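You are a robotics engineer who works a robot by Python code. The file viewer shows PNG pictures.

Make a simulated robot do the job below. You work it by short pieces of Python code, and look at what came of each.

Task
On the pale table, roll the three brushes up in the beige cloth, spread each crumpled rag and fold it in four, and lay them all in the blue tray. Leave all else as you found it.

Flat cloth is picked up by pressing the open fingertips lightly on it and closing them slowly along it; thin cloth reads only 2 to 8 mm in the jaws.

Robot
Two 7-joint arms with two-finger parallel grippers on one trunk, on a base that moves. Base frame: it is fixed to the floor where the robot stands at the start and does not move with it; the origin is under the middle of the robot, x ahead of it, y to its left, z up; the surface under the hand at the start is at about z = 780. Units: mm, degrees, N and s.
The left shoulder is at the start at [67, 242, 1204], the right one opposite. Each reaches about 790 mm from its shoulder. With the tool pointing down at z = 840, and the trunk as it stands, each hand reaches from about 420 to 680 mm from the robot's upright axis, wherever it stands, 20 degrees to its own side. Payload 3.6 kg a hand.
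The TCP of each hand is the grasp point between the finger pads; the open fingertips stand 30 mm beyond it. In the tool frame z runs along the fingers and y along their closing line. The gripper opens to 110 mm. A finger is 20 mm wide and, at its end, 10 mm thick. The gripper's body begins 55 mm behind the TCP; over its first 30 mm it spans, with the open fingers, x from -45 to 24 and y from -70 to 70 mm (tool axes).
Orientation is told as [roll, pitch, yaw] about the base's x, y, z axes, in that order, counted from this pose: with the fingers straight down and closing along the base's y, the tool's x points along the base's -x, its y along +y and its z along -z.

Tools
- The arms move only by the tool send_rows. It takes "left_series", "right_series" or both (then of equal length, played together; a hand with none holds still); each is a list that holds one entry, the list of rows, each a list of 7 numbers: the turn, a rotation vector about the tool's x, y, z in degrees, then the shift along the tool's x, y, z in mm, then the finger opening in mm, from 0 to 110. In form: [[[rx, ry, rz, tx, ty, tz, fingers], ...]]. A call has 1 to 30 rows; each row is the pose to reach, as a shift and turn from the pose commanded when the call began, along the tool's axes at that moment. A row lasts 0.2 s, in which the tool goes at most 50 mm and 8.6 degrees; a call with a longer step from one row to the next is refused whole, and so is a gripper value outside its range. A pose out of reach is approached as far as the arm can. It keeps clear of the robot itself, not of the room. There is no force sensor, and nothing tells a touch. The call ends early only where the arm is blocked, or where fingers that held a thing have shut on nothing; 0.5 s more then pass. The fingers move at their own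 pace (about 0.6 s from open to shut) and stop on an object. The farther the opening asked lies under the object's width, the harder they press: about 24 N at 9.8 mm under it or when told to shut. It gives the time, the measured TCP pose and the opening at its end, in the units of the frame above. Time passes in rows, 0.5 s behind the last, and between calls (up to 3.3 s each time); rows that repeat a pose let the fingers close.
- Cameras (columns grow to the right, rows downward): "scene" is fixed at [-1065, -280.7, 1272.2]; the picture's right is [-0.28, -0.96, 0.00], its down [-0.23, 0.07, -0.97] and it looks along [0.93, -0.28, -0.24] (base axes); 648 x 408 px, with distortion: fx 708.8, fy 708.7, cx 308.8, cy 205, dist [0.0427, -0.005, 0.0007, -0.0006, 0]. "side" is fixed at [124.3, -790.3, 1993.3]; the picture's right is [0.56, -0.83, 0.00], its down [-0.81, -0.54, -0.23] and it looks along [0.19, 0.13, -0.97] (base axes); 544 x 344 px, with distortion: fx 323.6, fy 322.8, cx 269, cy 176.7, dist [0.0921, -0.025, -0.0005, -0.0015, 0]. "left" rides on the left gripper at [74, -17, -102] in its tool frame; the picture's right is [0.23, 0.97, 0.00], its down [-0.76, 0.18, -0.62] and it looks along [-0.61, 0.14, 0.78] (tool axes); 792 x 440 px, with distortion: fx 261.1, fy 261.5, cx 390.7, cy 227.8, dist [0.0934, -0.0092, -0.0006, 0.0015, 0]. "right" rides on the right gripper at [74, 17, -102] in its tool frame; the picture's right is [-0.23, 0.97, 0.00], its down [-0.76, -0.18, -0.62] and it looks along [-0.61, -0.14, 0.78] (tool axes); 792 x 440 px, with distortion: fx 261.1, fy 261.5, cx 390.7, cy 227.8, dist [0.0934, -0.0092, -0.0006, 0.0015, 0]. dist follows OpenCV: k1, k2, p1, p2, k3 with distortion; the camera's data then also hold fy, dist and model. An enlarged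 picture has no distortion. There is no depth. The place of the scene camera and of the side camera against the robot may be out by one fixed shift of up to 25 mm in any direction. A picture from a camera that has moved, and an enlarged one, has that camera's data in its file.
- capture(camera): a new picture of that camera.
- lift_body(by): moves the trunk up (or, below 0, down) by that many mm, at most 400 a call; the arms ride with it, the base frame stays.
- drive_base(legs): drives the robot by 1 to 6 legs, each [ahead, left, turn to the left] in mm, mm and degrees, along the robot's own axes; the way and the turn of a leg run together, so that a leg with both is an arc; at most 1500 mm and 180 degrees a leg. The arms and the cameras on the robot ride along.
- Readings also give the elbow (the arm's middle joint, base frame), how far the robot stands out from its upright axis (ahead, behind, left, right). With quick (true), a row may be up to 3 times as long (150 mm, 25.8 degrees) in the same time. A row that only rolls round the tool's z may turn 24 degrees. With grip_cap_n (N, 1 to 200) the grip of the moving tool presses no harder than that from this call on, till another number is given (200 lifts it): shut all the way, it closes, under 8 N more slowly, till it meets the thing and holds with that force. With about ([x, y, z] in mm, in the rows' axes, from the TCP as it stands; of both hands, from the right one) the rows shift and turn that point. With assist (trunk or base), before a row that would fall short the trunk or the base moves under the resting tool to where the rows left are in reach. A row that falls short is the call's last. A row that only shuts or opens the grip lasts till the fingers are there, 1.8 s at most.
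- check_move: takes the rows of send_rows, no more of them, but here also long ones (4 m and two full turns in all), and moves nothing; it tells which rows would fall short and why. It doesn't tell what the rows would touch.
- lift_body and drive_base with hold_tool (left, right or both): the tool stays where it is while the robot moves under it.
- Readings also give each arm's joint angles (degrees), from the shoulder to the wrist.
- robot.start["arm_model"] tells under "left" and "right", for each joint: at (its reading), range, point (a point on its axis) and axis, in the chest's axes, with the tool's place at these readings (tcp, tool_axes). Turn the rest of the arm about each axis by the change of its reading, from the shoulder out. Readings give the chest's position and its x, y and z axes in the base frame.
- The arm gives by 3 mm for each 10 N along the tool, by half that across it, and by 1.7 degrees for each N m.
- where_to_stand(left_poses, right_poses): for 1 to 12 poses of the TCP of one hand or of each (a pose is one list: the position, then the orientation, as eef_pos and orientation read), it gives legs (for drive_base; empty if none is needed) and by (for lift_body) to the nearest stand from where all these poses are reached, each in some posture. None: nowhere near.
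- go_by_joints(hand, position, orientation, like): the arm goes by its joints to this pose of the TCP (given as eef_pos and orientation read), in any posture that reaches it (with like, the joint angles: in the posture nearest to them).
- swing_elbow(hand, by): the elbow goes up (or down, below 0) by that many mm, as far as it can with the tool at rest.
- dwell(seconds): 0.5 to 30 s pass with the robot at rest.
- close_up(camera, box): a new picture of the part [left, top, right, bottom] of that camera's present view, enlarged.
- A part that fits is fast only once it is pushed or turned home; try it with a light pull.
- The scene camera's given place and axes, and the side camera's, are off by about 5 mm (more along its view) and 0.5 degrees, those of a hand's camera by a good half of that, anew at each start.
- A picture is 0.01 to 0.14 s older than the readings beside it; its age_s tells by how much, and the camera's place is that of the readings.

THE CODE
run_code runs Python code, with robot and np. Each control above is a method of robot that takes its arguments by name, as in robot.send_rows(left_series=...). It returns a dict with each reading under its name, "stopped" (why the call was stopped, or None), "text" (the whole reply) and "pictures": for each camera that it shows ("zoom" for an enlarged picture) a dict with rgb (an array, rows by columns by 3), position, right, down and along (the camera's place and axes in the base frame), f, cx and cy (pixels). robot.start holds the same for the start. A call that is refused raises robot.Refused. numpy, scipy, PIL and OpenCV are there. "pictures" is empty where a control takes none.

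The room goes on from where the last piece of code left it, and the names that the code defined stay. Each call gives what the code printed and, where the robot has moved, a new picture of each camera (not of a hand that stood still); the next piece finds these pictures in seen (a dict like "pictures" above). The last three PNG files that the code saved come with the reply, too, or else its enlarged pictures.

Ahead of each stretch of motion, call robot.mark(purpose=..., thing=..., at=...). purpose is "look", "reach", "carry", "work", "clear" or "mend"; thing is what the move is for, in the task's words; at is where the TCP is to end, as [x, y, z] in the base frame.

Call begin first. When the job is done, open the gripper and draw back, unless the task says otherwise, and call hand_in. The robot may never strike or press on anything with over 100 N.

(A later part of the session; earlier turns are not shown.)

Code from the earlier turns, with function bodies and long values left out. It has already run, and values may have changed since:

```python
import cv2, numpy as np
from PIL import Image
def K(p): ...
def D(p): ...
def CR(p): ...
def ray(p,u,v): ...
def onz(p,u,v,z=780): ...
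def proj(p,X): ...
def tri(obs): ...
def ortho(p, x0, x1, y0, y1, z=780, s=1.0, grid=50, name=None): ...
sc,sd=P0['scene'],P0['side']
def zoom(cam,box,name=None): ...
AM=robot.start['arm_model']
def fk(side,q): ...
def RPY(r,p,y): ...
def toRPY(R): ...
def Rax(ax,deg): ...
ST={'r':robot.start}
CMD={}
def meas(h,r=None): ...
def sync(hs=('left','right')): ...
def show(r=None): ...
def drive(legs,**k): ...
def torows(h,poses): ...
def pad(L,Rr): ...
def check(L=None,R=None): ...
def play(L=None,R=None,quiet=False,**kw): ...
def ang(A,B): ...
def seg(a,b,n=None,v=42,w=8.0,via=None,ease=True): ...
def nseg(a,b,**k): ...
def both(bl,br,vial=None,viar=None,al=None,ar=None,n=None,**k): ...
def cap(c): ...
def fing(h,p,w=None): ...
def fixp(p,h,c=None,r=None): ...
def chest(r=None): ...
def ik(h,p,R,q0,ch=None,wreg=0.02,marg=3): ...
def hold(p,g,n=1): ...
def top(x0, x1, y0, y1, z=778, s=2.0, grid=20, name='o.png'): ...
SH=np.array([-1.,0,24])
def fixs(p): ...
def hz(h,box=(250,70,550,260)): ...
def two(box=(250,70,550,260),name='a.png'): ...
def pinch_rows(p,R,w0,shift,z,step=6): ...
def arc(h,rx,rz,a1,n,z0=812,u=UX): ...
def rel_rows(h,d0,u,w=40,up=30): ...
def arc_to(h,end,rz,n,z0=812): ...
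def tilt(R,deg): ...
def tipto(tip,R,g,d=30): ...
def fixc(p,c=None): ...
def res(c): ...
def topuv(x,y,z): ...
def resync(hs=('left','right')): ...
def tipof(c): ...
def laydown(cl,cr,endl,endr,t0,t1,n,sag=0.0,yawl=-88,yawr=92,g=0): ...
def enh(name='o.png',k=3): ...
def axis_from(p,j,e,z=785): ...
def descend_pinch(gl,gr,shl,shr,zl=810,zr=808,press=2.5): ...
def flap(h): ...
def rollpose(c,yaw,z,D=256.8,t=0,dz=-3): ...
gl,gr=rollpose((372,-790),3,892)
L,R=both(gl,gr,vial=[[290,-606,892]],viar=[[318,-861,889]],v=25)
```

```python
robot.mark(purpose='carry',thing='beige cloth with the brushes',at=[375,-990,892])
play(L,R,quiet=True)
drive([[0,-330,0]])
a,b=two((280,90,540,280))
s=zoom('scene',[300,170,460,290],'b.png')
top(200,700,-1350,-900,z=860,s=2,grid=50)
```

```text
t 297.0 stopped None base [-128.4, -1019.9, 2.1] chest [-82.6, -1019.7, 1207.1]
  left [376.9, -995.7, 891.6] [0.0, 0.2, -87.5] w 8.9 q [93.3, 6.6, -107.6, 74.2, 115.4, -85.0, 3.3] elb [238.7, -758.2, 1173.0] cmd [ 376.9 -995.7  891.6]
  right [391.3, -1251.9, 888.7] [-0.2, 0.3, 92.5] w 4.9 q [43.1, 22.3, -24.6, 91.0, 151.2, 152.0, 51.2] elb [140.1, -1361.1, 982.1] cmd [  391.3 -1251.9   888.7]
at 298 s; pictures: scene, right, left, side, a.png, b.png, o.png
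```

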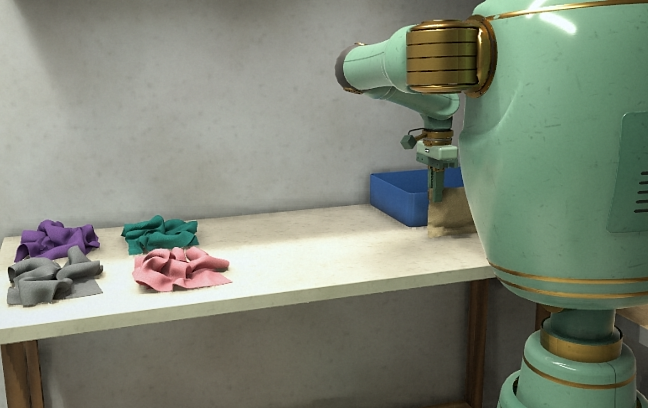

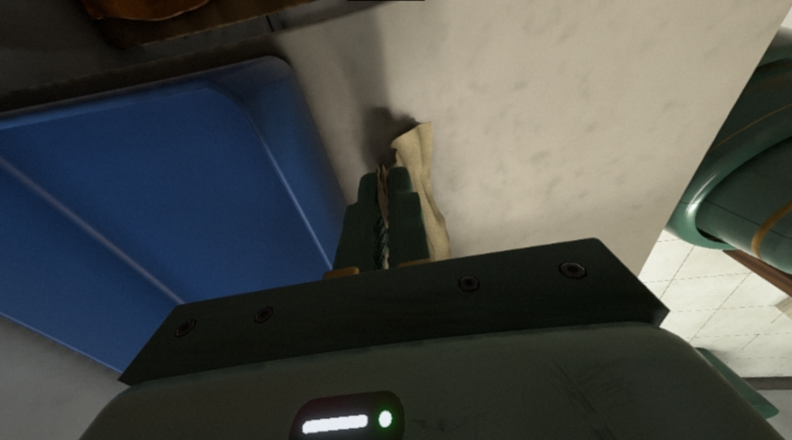

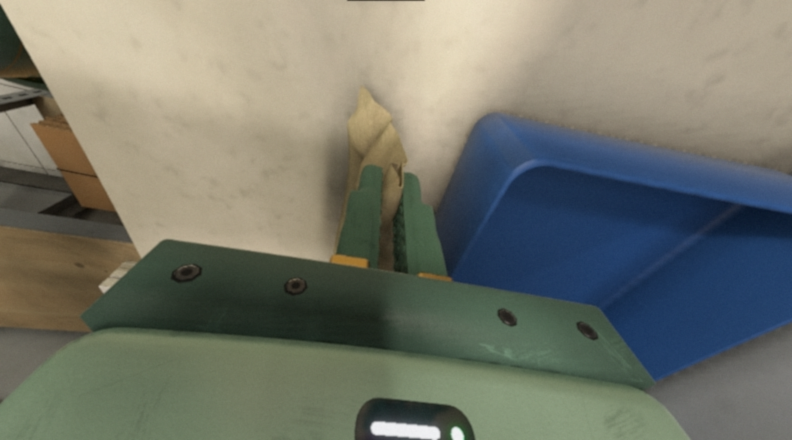

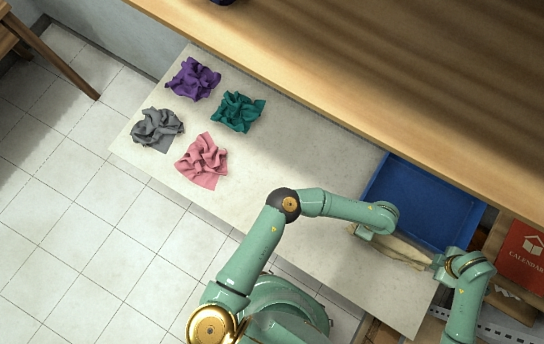

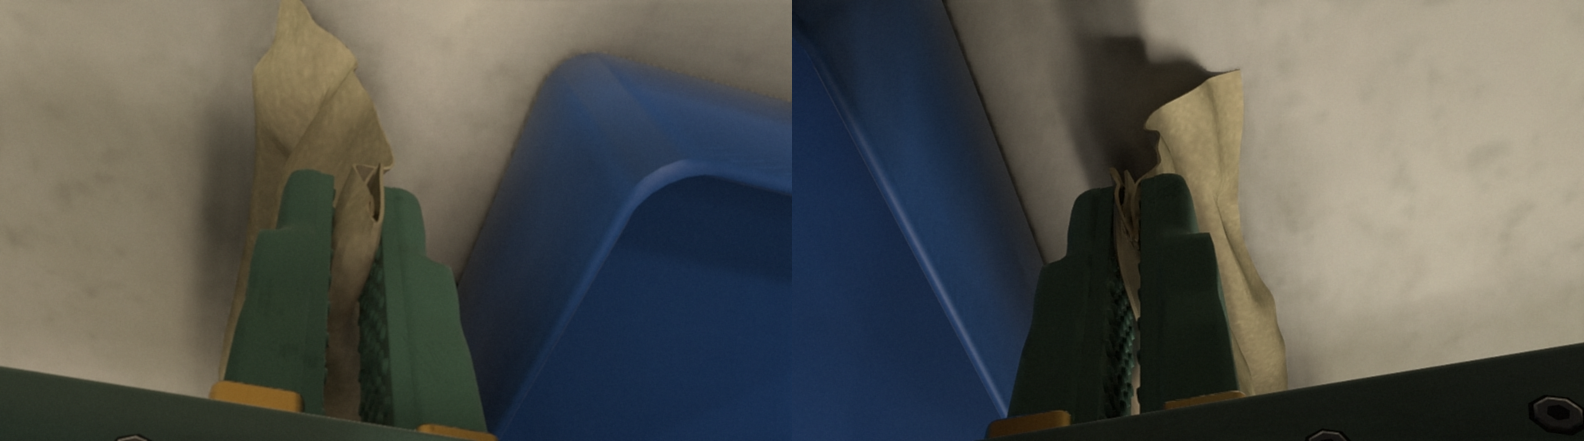

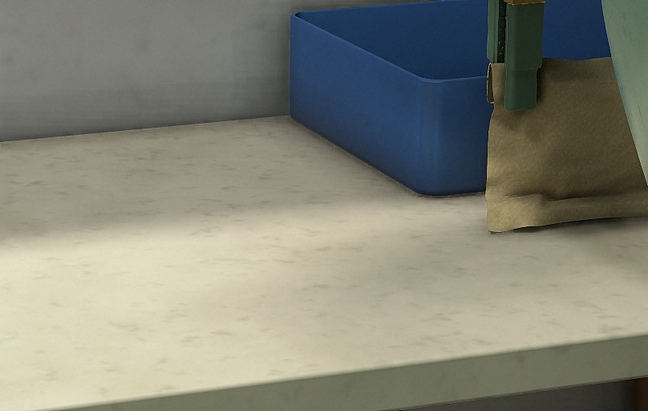

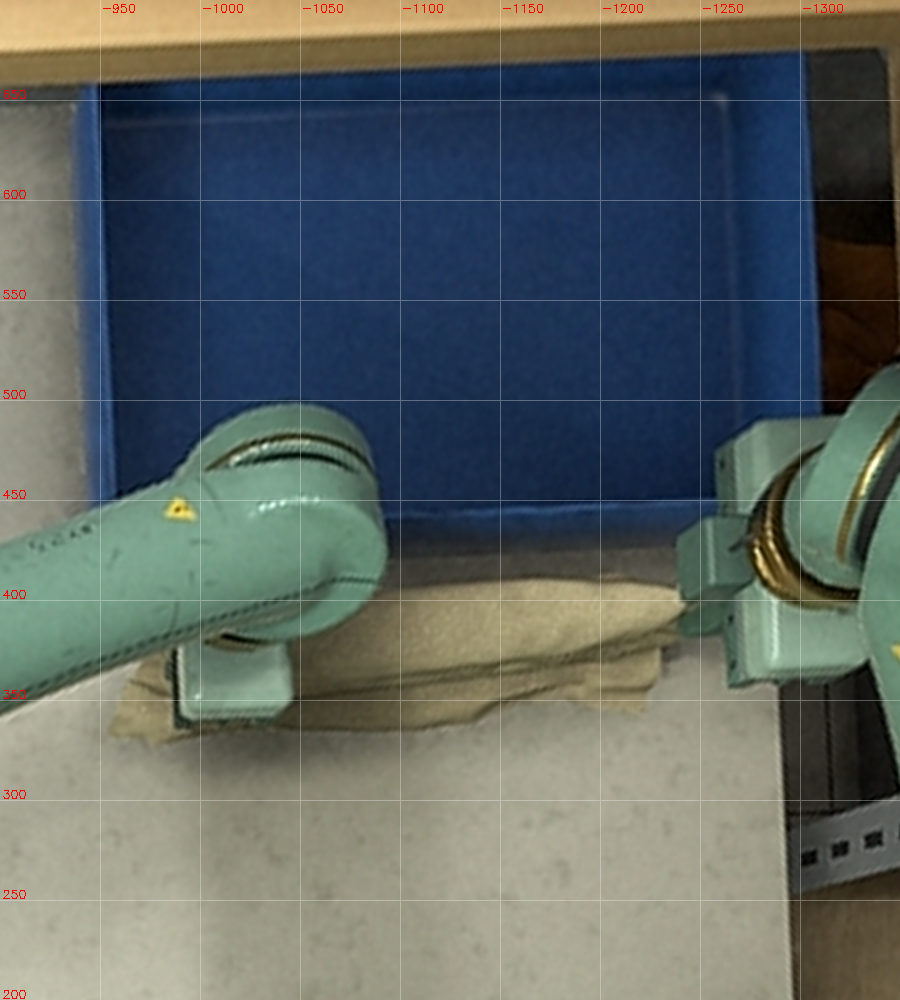

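```python
s=fixc(zoom('scene',[400,170,500,250],'b.png'))
a,b=ST['zl'],ST['zr']
print(s['rgb'].shape)
print(proj(s,[[377,-996,862],[365,-980,778],[380,-1100,778]]))
```

```text
(411, 648, 3)
[[245.56655673 161.33956745]
 [217.82092617 351.11631424]
 [440.47387727 320.547143  ]]
at 302 s; pictures: b.png
```

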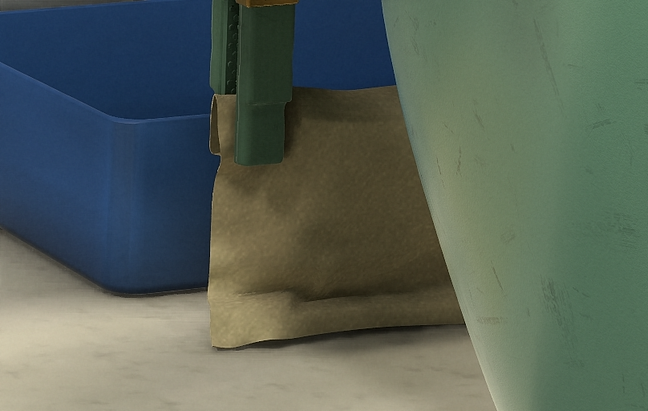

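```python
robot.mark(purpose='work',thing='beige cloth with the brushes',at=[296,-999,819])
ub=np.array([np.cos(np.radians(3.2)),np.sin(np.radians(3.2)),0])
pts=[(-9,-5),(-22,-13),(-36,-24),(-50,-37),(-62,-50),(-72,-62),(-78,-70),(-81,-73)]
L=[[CMD['left'][0]+ub*a+[0,0,b],CMD['left'][1],0] for a,b in pts]
R=[[CMD['right'][0]+ub*a+[0,0,b],CMD['right'][1],0] for a,b in pts]
play(L,R)
a,b=two((280,90,540,280))
s=zoom('scene',[410,190,500,270],'b.png')
top(200,460,-1320,-920,z=785,s=2,grid=50)
```

```text
t 304.7 stopped None base [-128.4, -1019.9, 2.1] chest [-83.2, -1018.9, 1207.4]
  left [296.3, -999.8, 818.9] [0.1, 0.2, -87.5] w 8.9 q [86.9, 8.2, -113.6, 87.9, 101.0, -76.9, 16.5] elb [231.9, -748.0, 1136.0] cmd [  296.  -1000.2   818.6]
  right [309.4, -1256.3, 815.3] [-0.3, 0.3, 92.4] w 4.9 q [22.3, 21.3, -17.7, 104.3, 149.2, 143.5, 55.8] elb [50.0, -1360.9, 927.9] cmd [  310.4 -1256.4   815.7]
at 306 s; pictures: scene, right, left, side, a.png, b.png, o.png
```

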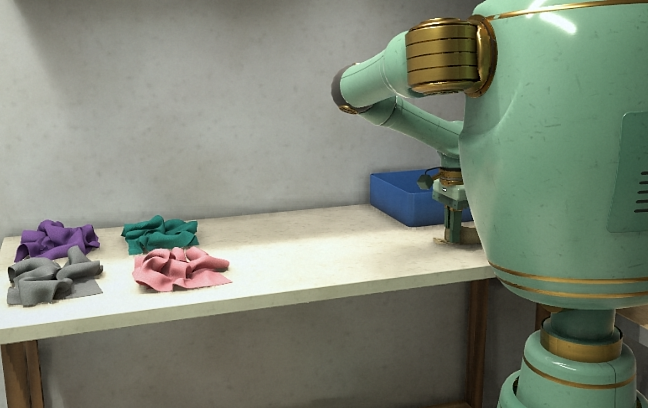

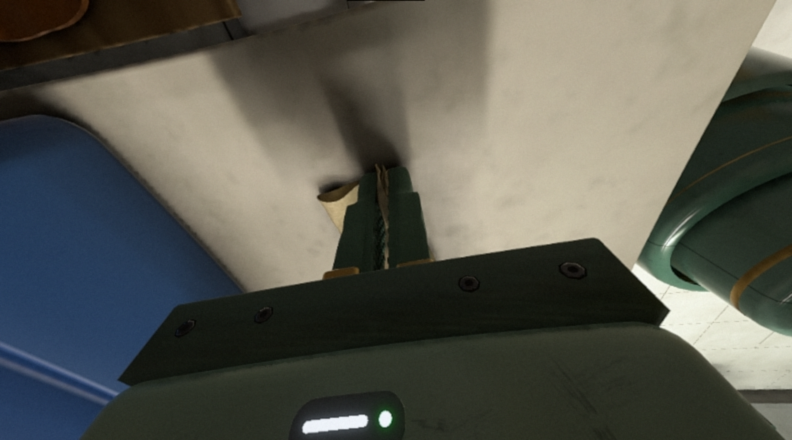

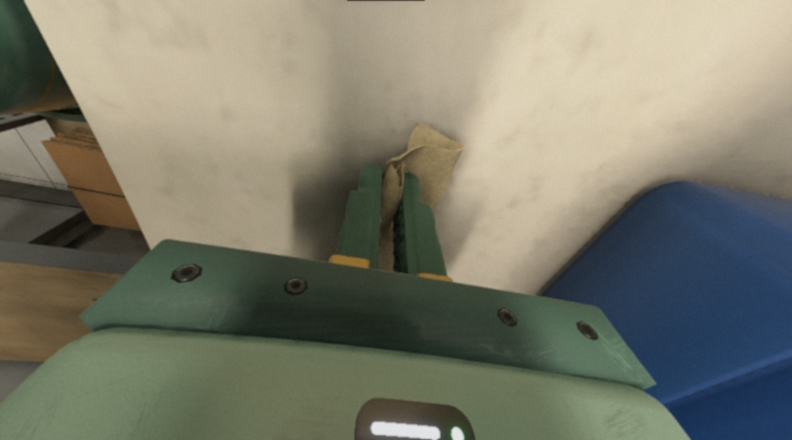

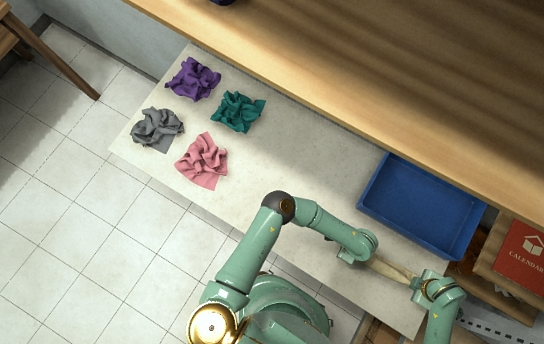

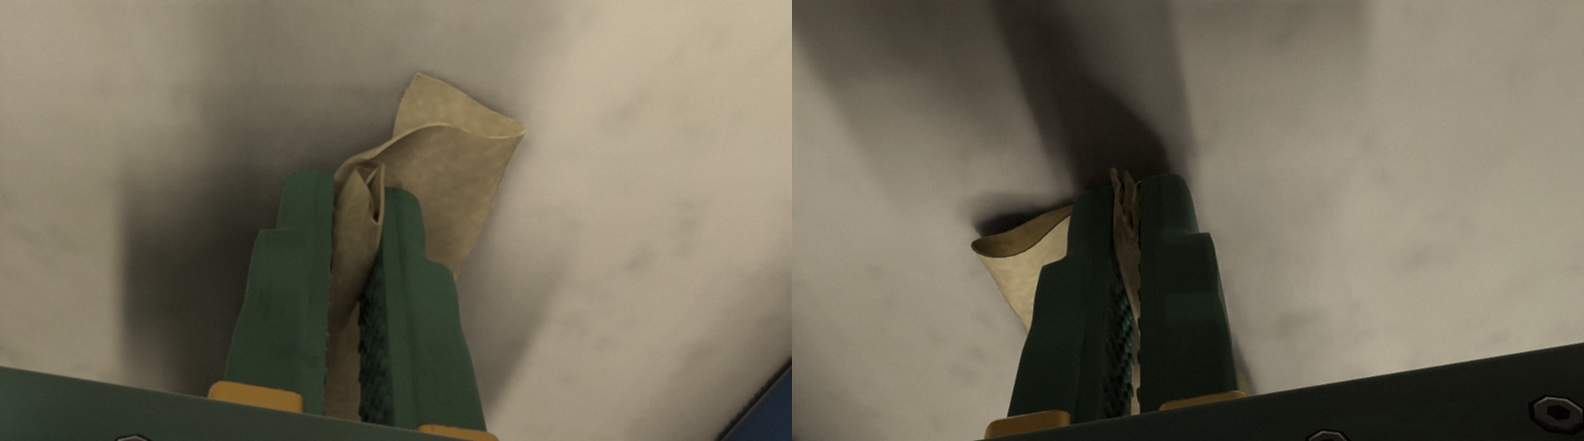

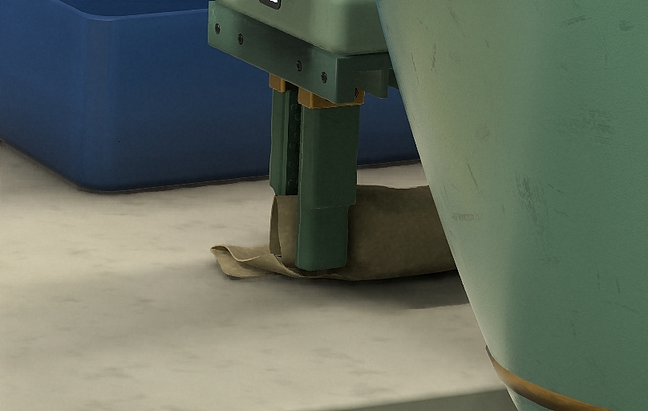

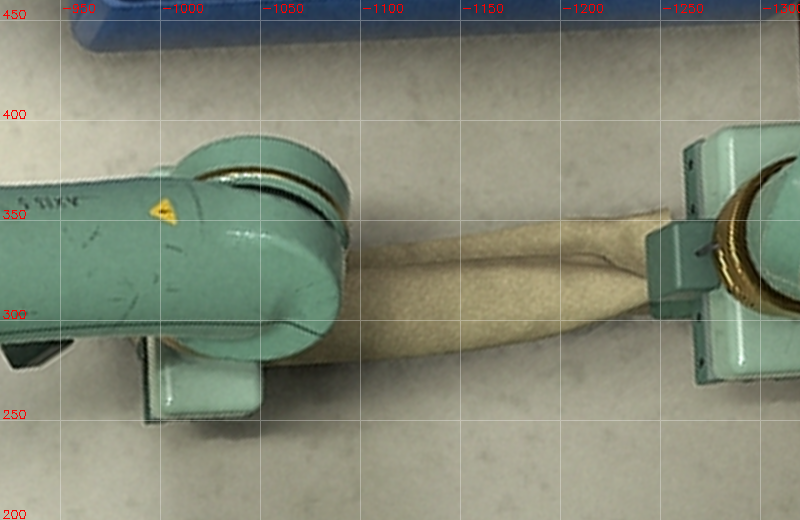

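```python
robot.mark(purpose='clear',thing='beige cloth with the brushes',at=[296,-1000,890])
def up_rows(h,w=44,up=72):
    p,R,_=CMD[h]
    return [[p,R,15],[p,R,30],[p+[0,0,3],R,w],[p+[0,0,18],R,w],[p+[0,0,48],R,w],[p+[0,0,up],R,w]]
play(up_rows('left'),up_rows('right'),grip_cap_n=200)
a,b=two((280,90,540,280))
s=zoom('scene',[410,190,500,270],'b.png')
top(200,460,-1320,-920,z=785,s=2,grid=50)
```

```text
STOPPED t: 309.3
left_eef_pos: [295.7, -1000.2, 886.9]
left_orientation: [0.1, 0.1, -87.4]
left_grip_width: 43.7
left_joint angles: [95.1, 10.5, -110.8, 95.2, 108.9, -82.0, 20.2]
left_elbow: [238.0, -736.0, 1182.0]
right_eef_pos: [307.6, -1244.5, 876.9]
right_orientation: [-0.2, 0.3, 92.5]
right_grip_width: 43.7
right_joint angles: [30.6, 28.3, -25.2, 111.2, 148.5, 159.5, 54.9]
right_elbow: [84.0, -1391.8, 956.9]
left joints allow a turn about the tool's z of: [200.0, -180.0]
right joints allow a turn about the tool's z of: [120.0, -240.0]
trunk travel left (down, up): [-321.0, 442.0]
robot x, y, heading: [-128.3, -1020.0, 2.1]
stands out: [490.0, 310.0, 330.0, 450.0]
chest position: [-83.0, -1019.3, 1207.4]
chest axes: [[0.9909, 0.0341, -0.13], [-0.0343, 0.9994, 0.0003], [0.1299, 0.0042, 0.9915]]
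stopped in row 6 (right hand): the arm was blocked; the commanded pose is now the measured one
Traceback (most recent call last):
  File "code115", line 5, in <module>
    play(up_rows('left'),up_rows('right'),grip_cap_n=200)
    ~~~~^^^^^^^^^^^^^^^^^^^^^^^^^^^^^^^^^^^^^^^^^^^^^^^^^
  File "code6", line 43, in play
    print('STOPPED',r['text']); sync([h for h,S in(('left',L),('right',R)) if S]); raise RuntimeError('stopped')
                                                                                   ^^^^^^^^^^^^^^^^^^^^^^^^^^^^^
RuntimeError: stopped
at 309 s; pictures: scene, right, left, side
```

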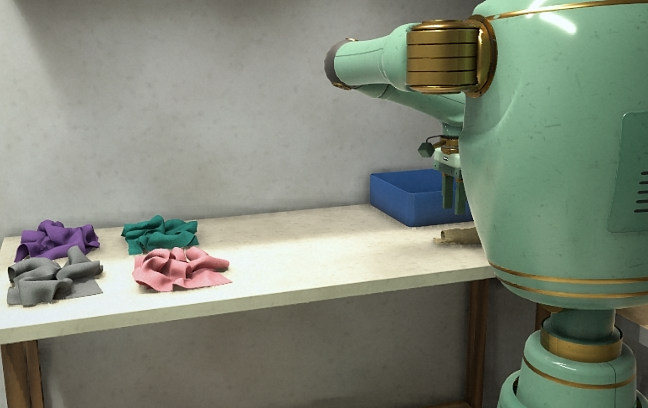

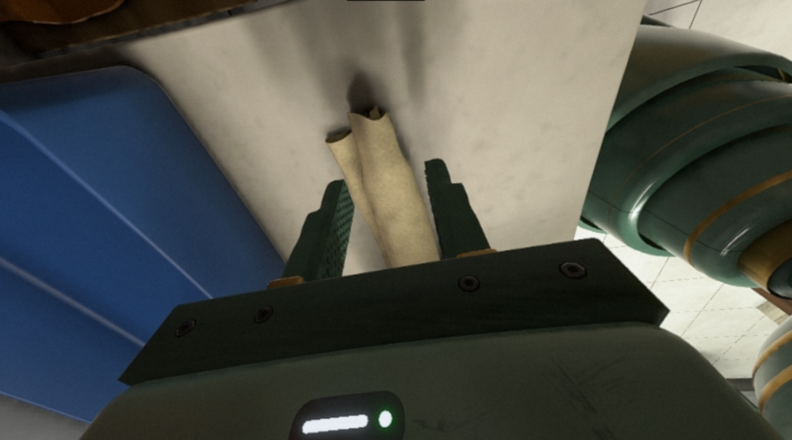

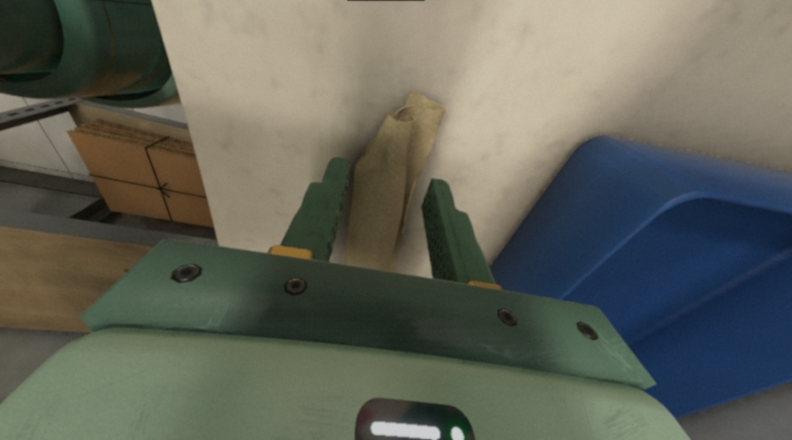

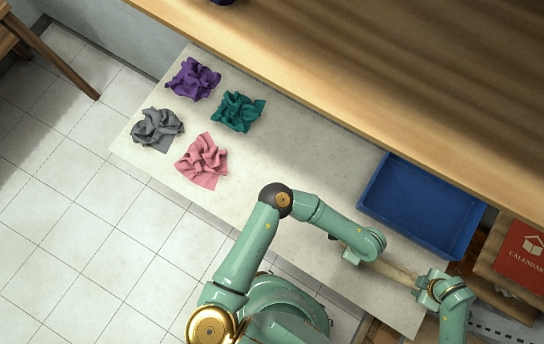

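```python
p=fixs(zoom('side',[380,230,544,344],'b.png'))
print(proj(p,[[84,-1392,957],[307,-1245,877],[304,-1417,778],[304,-1417,1100]]))
b=zoom('right',[500,0,792,300],'a.png')
a=zoom('left',[0,0,300,340],'o.png')
```

```text
[[230.91323272 500.72548054]
 [163.17153789 180.4628617 ]
 [259.10567355 264.70514137]
 [476.91618433 337.93846794]]
at 309 s; pictures: b.png, a.png, o.png
```

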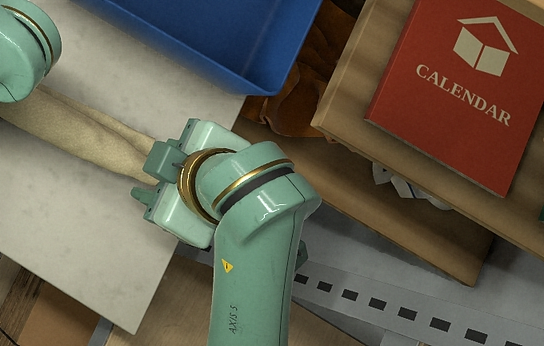

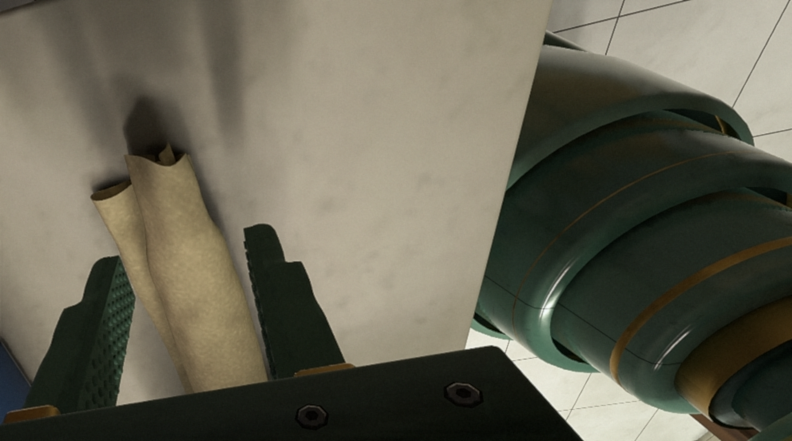

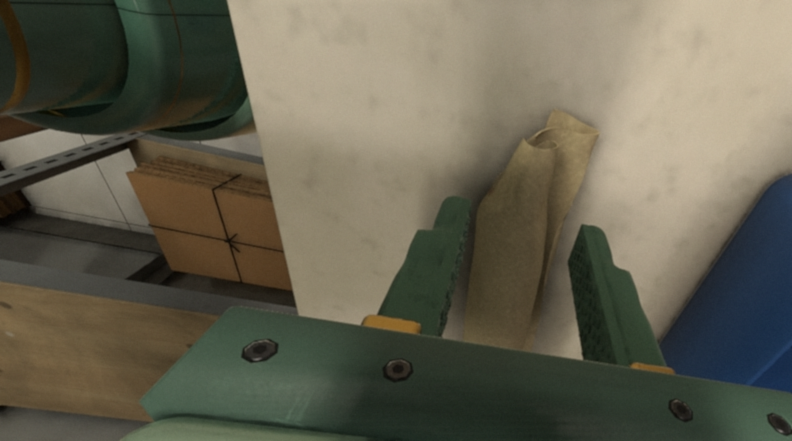

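```python
ST['p4']=top(150,650,-540,-30,z=790,s=2,grid=50,name='o.png')
ST['s1']=fixc(zoom('scene',[115,205,245,300],'a.png'))
ST['s2']=fixc(zoom('scene',[0,210,125,310],'b.png'))
```

```text
at 309 s; pictures: o.png, a.png, b.png
```

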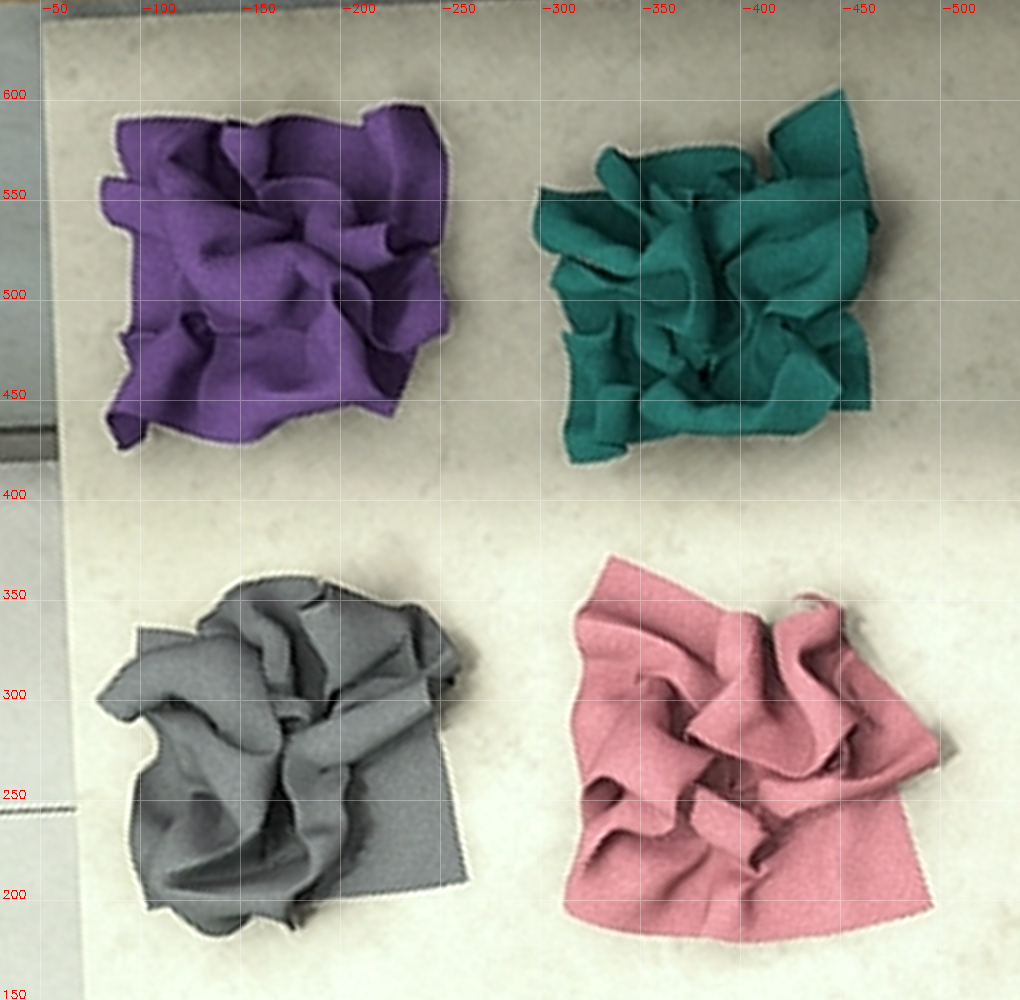

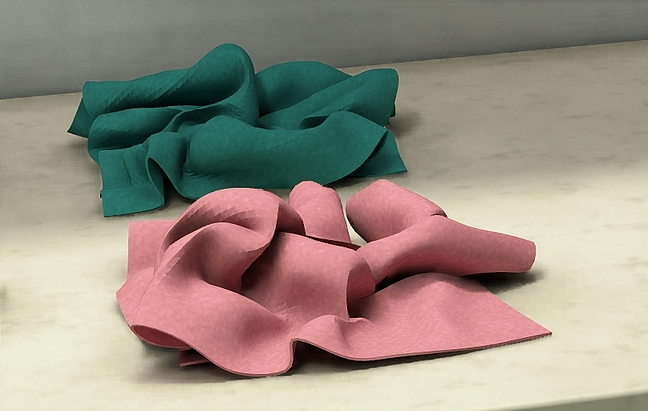

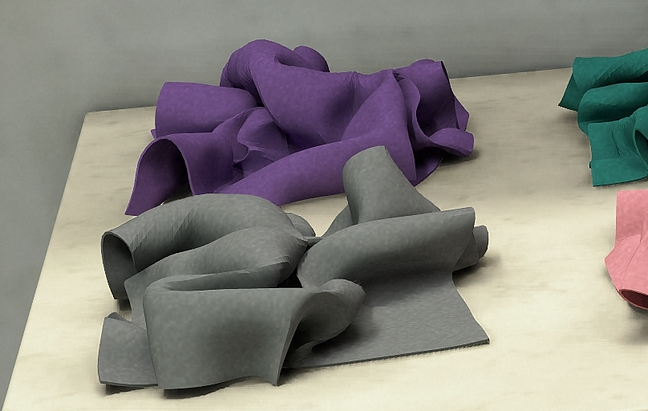

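```python
ST['pk']=fixs(zoom('side',[157,131,247,188]))
Image.fromarray(ST['pk']['rgb']).resize((1088,688),Image.BICUBIC).save('a.png')
ortho(ST['pk'],160,390,-520,-290,z=790,s=4,grid=20,name='o.png')
ST['s1']=fixc(zoom('scene',[125,232,233,300]))
Image.fromarray(ST['s1']['rgb']).resize((1296,816),Image.BICUBIC).save('b.png')
```

```text
at 309 s; pictures: a.png, o.png, b.png
```

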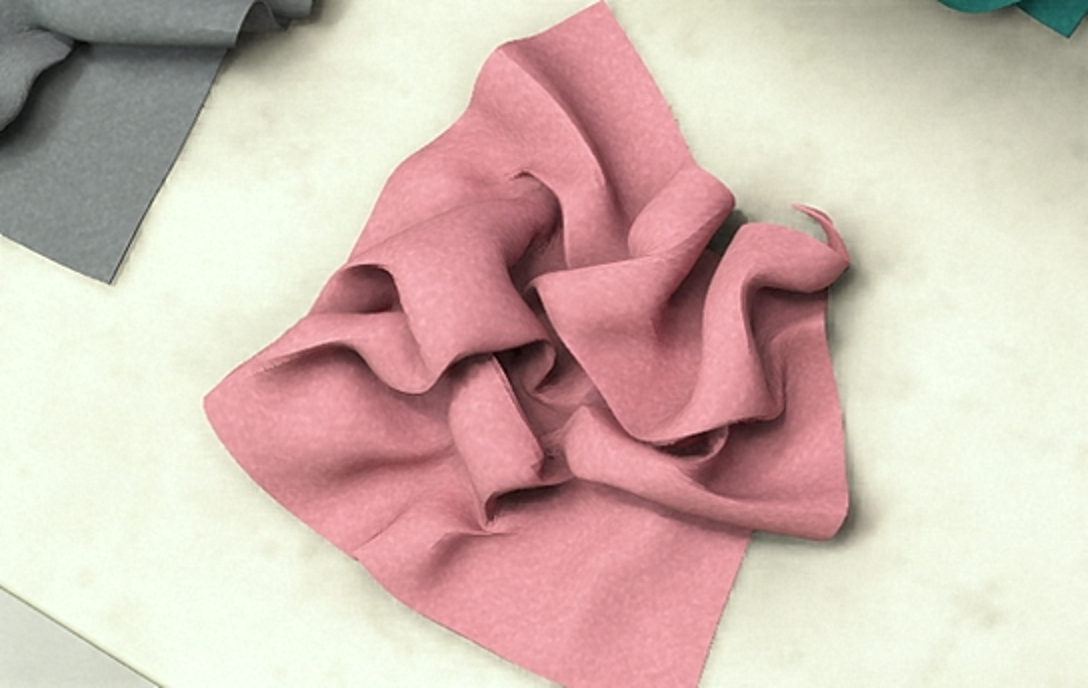

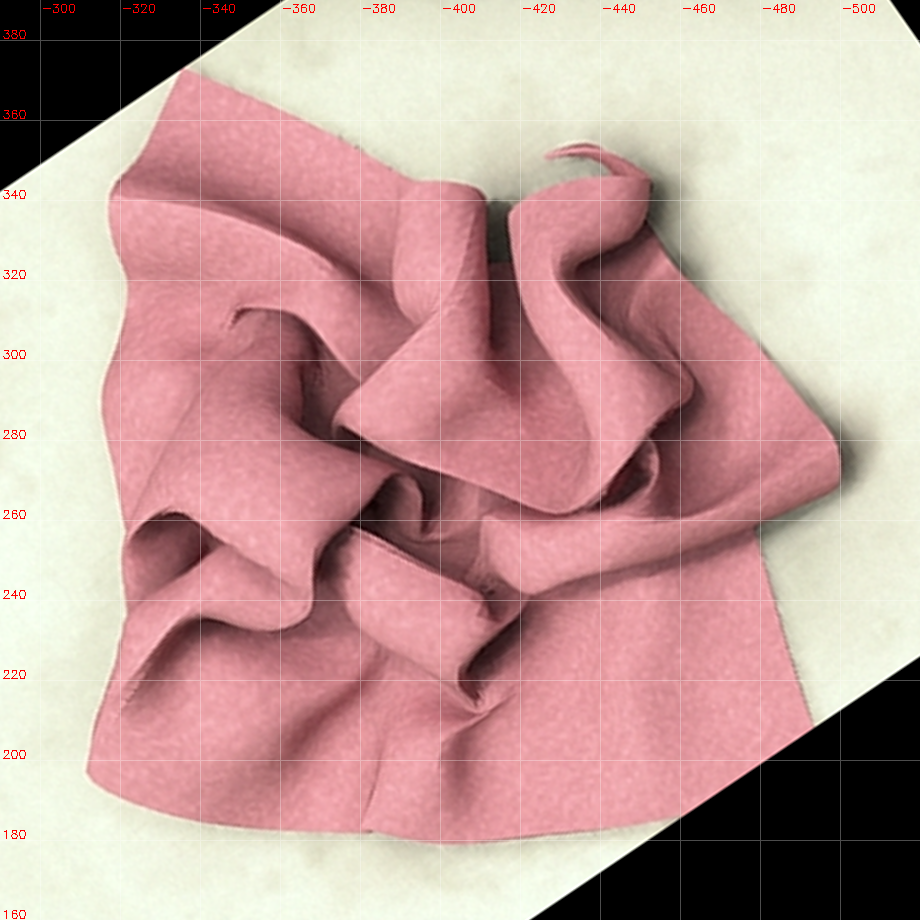

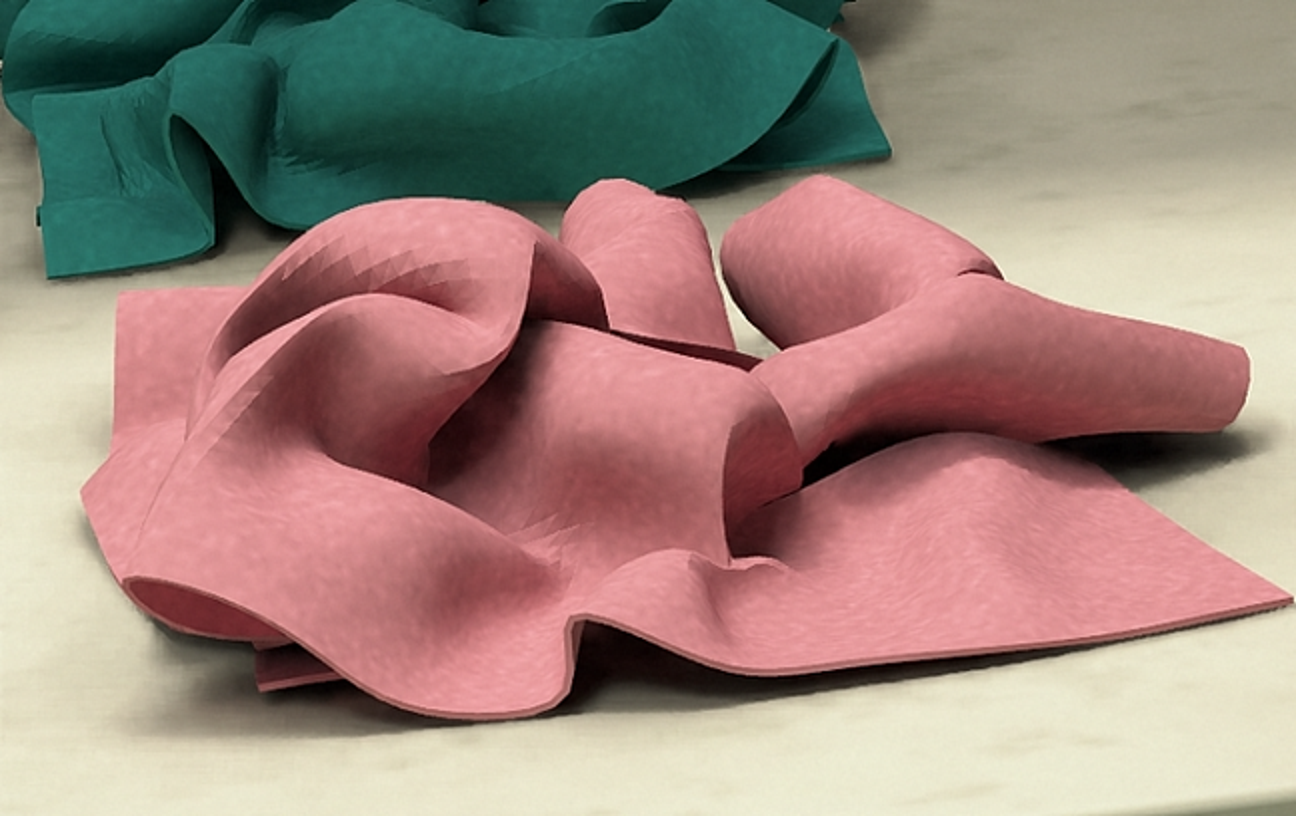

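```python
rng=np.random.default_rng(0)
rg=np.array(AM['right']['range'])
cp,cR=chest()
def sols(h,p,R,n=60):
    out=[]
    for i in range(n):
        q0=rng.uniform(rg[:,0]+5,rg[:,1]-5)
        q,e,el=ik(h,p,R,q0,wreg=0.002)
        if e<1.0: out.append((q,el))
    return out
for p,t in(([330,-1140,830],0),([380,-1140,1100],-20)):
    S=sols('right',p,tilt(RPY(0,0,92),t))
    S.sort(key=lambda s:(s[0][5]>0,s[1][2]))
    print(p)
    for q,el in S: print(q.round(0),(el-[-128,-1020,0]).round(0))
```

```text
[330, -1140, 830]
[  26.   -7.  -13.   96.   65. -156.  -10.] [ 196. -193.  921.]
[  29.    4.  -23.   96.   77. -153.    1.] [ 214. -244.  925.]
[  34.   12.  -33.   96.   83. -145.    4.] [ 233. -283.  939.]
[  38.   17.  -40.   96.   86. -139.    6.] [ 247. -306.  953.]
[  40.   20.  -45.   96.   87. -134.    6.] [ 256. -320.  964.]
[  93.   27. -119.   96.  101.  -70.    2.] [ 364. -350. 1169.]
[ 101.   22. -131.   96.  105.  -59.   -1.] [ 374. -327. 1204.]
[ 28.   2. -21.  96. 124. 154.  48.] [ 210. -233.  923.]
[ 24. -18.  -2.  96. 100. 150.  28.] [ 183. -138.  930.]
[ 24. -18.  -2.  96. 100. 150.  28.] [ 183. -137.  931.]
[ 24. -20.  -0.  96.  99. 148.  27.] [ 182. -129.  933.]
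[ 24. -20.  -0.  96.  99. 148.  27.] [ 182. -129.  933.]
[ 38.  17. -41.  96. 161. 138.  81.] [ 248. -308.  955.]
[ 38.  17. -41.  96. 161. 138.  81.] [ 248. -308.  955.]
[ 38.  17. -41.  96. 161. 138.  81.] [ 248. -308.  955.]
[ 38.  17. -41.  96. 161. 138.  81.] [ 248. -308.  955.]
[ 38.  17. -41.  96. 161. 138.  81.] [ 248. -308.  955.]
[ 38.  17. -41.  96. 161. 138.  81.] [ 248. -308.  955.]
[  57.   30.  -69.   96. -161.  112.  113.] [ 300. -362. 1028.]
[  57.   30.  -69.   96. -161.  112.  113.] [ 300. -362. 1028.]
[  57.   30.  -69.   96. -161.  112.  113.] [ 300. -362. 1028.]
[  57.   30.  -69.   96. -161.  112.  113.] [ 300. -362. 1028.]
[  80.   31. -101.   96. -133.   86.  134.] [ 344. -368. 1116.]
[  81.   31. -102.   96. -132.   85.  135.] [ 345. -368. 1119.]
[  82.   31. -103.   96. -131.   84.  135.] [ 347. -367. 1123.]
[  84.   30. -107.   96. -128.   81.  137.] [ 351. -364. 1133.]
[  94.   27. -120.   96. -116.   69.  144.] [ 365. -348. 1173.]
[ 109.   14. -144.   96.  -92.   45.  150.] [ 380. -289. 1242.]
[380, -1140, 1100]
[  84.   31.  -59.  109.  120. -141.   31.] [ 354. -368. 1154.]
[  84.   31.  -60.  109.  120. -140.   31.] [ 354. -368. 1155.]
[  84.   31.  -60.  109.  120. -140.   31.] [ 354. -369. 1156.]
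[  86.   32.  -62.  109.  119. -136.   29.] [ 353. -373. 1165.]
[  88.   32.  -65.  109.  118. -133.   28.] [ 353. -376. 1172.]
[  89.   33.  -66.  109.  118. -131.   27.] [ 352. -378. 1178.]
[  99.   36.  -78.  109.  116. -117.   21.] [ 348. -389. 1219.]
[ 106.   36.  -87.  109.  115. -109.   18.] [ 343. -392. 1247.]
[ 112.   36.  -94.  109.  115. -102.   15.] [ 339. -392. 1269.]
[116.  36. -99. 109. 115. -97.  13.] [ 335. -391. 1286.]
[ 124.   34. -110.  109.  116.  -87.    9.] [ 326. -384. 1320.]
[  88.   32.  -64.  109. -161.  134.  108.] [ 353. -375. 1171.]
[  88.   32.  -64.  109. -161.  134.  108.] [ 353. -375. 1171.]
[  91.   34.  -69.  109. -155.  128.  113.] [ 352. -381. 1186.]
[  92.   34.  -69.  109. -154.  128.  114.] [ 352. -381. 1188.]
[  99.   36.  -78.  109. -143.  117.  122.] [ 348. -389. 1219.]
[  99.   36.  -79.  109. -143.  117.  122.] [ 348. -389. 1220.]
[ 110.   36.  -91.  109. -131.  105.  130.] [ 341. -392. 1260.]
[ 110.   36.  -92.  109. -131.  104.  130.] [ 340. -392. 1262.]
[ 121.   35. -106.  109. -118.   91.  137.] [ 330. -387. 1308.]
at 309 s; pictures: none, as the robot has not moved
```

```python
def zside(x,y,z=790,hw=45):
    u,v=proj(sd,[[x,y,z+SH[2]]])[0]
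    return fixs(zoom('side',[u-hw,v-hw*344/544,u+hw,v+hw*344/544]))
ST['tl']=zside(505,-385,hw=50); ortho(ST['tl'],400,620,-490,-280,z=785,s=4,grid=20,name='a.png')
ST['gr']=zside(275,-170,hw=50); ortho(ST['gr'],170,380,-280,-60,z=785,s=4,grid=20,name='b.png')
ST['pu']=zside(510,-165,hw=50); ortho(ST['pu'],410,620,-270,-60,z=785,s=4,grid=20,name='o.png')
```

```text
at 309 s; pictures: a.png, b.png, o.png
```

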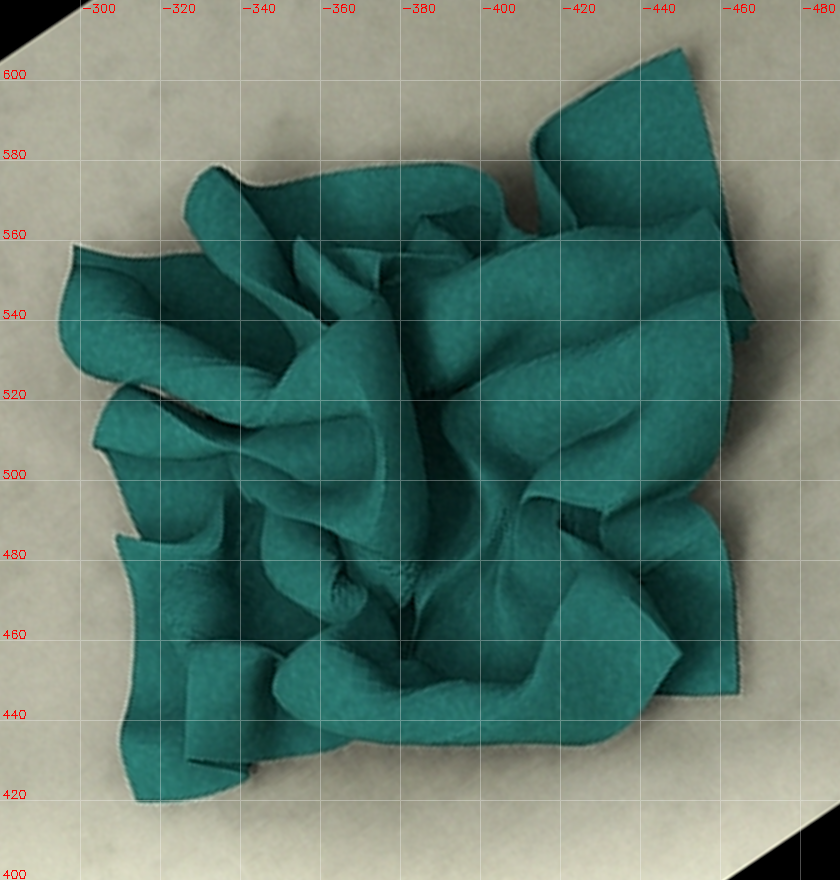

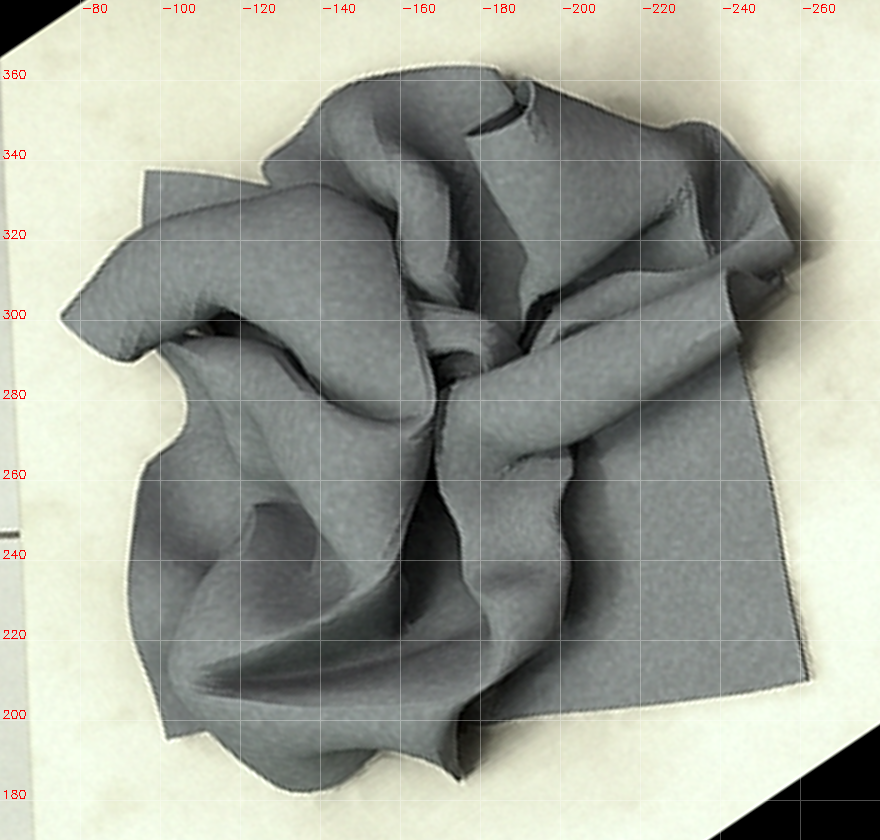

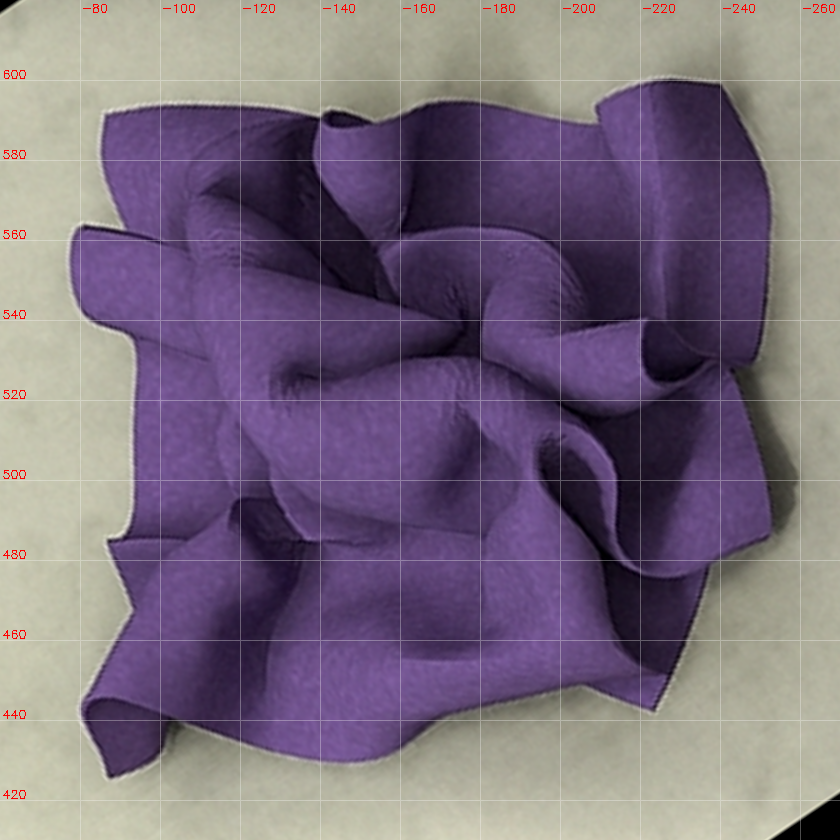

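```python
def legto(x,y,hd):
    bx,by,bh=ST['r']['robot x, y, heading']; c,s=np.cos(np.radians(bh)),np.sin(np.radians(bh))
    dx,dy=x-bx,y-by; return [c*dx+s*dy,-s*dx+c*dy,hd-bh]
robot.mark(purpose='reach',thing='teal rag',at=[325,-400,887])
lg=legto(-100,-430,2.1); print(lg)
drive([lg])
q0=np.array(ST['r']['right_joint angles'])
for p in([440,-500,960],[400,-560,1000]):
    q,e,el=ik('right',p,RPY(0,0,92),np.array([95,15,-115,80,105,-75,0.])); print(q.round(0),e,el.round(0))
    cp,cR=chest()
    for s in np.linspace(0,1,11):
        a,b,P=fk('right',q0+(q-q0)*s); print((cp+cR@a).round(0),(cR@b)[:,2].round(2),(cp+cR@P[3]).round(0))
```

```text
[np.float64(49.90078168080419), np.float64(588.5667353730116), 0.0]
t 312.8 stopped None base [-104.4, -431.7, 3.1] chest [-60.8, -428.6, 1207.5]
  left [316.8, -399.9, 887.4] [0.1, 0.1, -86.1] w 43.7 q [95.1, 10.5, -110.7, 95.2, 108.9, -82.0, 20.2] elb [253.0, -137.1, 1182.0] cmd [ 316.8 -399.9  887.4]
  right [334.7, -643.8, 876.8] [-0.2, 0.2, 93.8] w 43.7 q [30.6, 28.3, -25.2, 111.2, 148.5, 159.5, 54.9] elb [115.1, -797.0, 957.0] cmd [ 334.7 -643.8  876.8]
[ 103.   19. -110.   79.  125.  -88.   -6.] 0.005891380512604841 [ 279. -728. 1226.]
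[ 334. -644.  877.] [ 0. -0. -1.] [ 115. -797.  957.]
[ 420. -648.  905.] [ 0.39 -0.21 -0.9 ] [ 145. -788.  972.]
[ 497. -623.  966.] [ 0.74 -0.25 -0.62] [ 172. -779.  990.]
[ 546. -565. 1042.] [ 0.96 -0.1  -0.26] [ 198. -770. 1012.]
[ 556. -484. 1109.] [0.98 0.2  0.06] [ 220. -762. 1037.]
[ 528. -396. 1145.] [0.8  0.56 0.22] [ 239. -754. 1064.]
[ 479. -327. 1136.] [0.5  0.85 0.15] [ 255. -748. 1094.]
[ 431. -298. 1088.] [ 0.19  0.97 -0.14] [ 266. -742. 1125.]
[ 404. -320. 1022.] [-0.02  0.85 -0.53] [ 275. -736. 1158.]
[ 409. -393.  969.] [-0.07  0.5  -0.86] [ 279. -732. 1192.]
[ 440. -500.  960.] [ 0.  0. -1.] [ 279. -728. 1226.]
[ 112.   33. -113.   97.  127.  -88.   -2.] 0.00431873317271878 [ 252. -798. 1263.]
[ 334. -644.  877.] [ 0. -0. -1.] [ 115. -797.  957.]
[ 423. -652.  919.] [ 0.42 -0.21 -0.88] [ 147. -794.  977.]
[ 498. -629.  995.] [ 0.79 -0.24 -0.57] [ 176. -792. 1001.]
[ 538. -572. 1083.] [ 0.98 -0.07 -0.18] [ 201. -790. 1028.]
[ 536. -494. 1157.] [0.96 0.25 0.15] [ 221. -788. 1057.]
[ 498. -413. 1193.] [0.74 0.61 0.29] [ 238. -788. 1089.]
[ 444. -354. 1180.] [0.43 0.89 0.18] [ 250. -788. 1123.]
[ 395. -336. 1128.] [ 0.14  0.98 -0.14] [ 258. -789. 1158.]
[ 370. -369. 1061.] [-0.04  0.84 -0.54] [ 260. -791. 1193.]
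[ 374. -449. 1009.] [-0.08  0.49 -0.87] [ 259. -794. 1228.]
[ 400. -560. 1000.] [ 0.  0. -1.] [ 252. -798. 1263.]
at 313 s; pictures: scene, right, left, side
```

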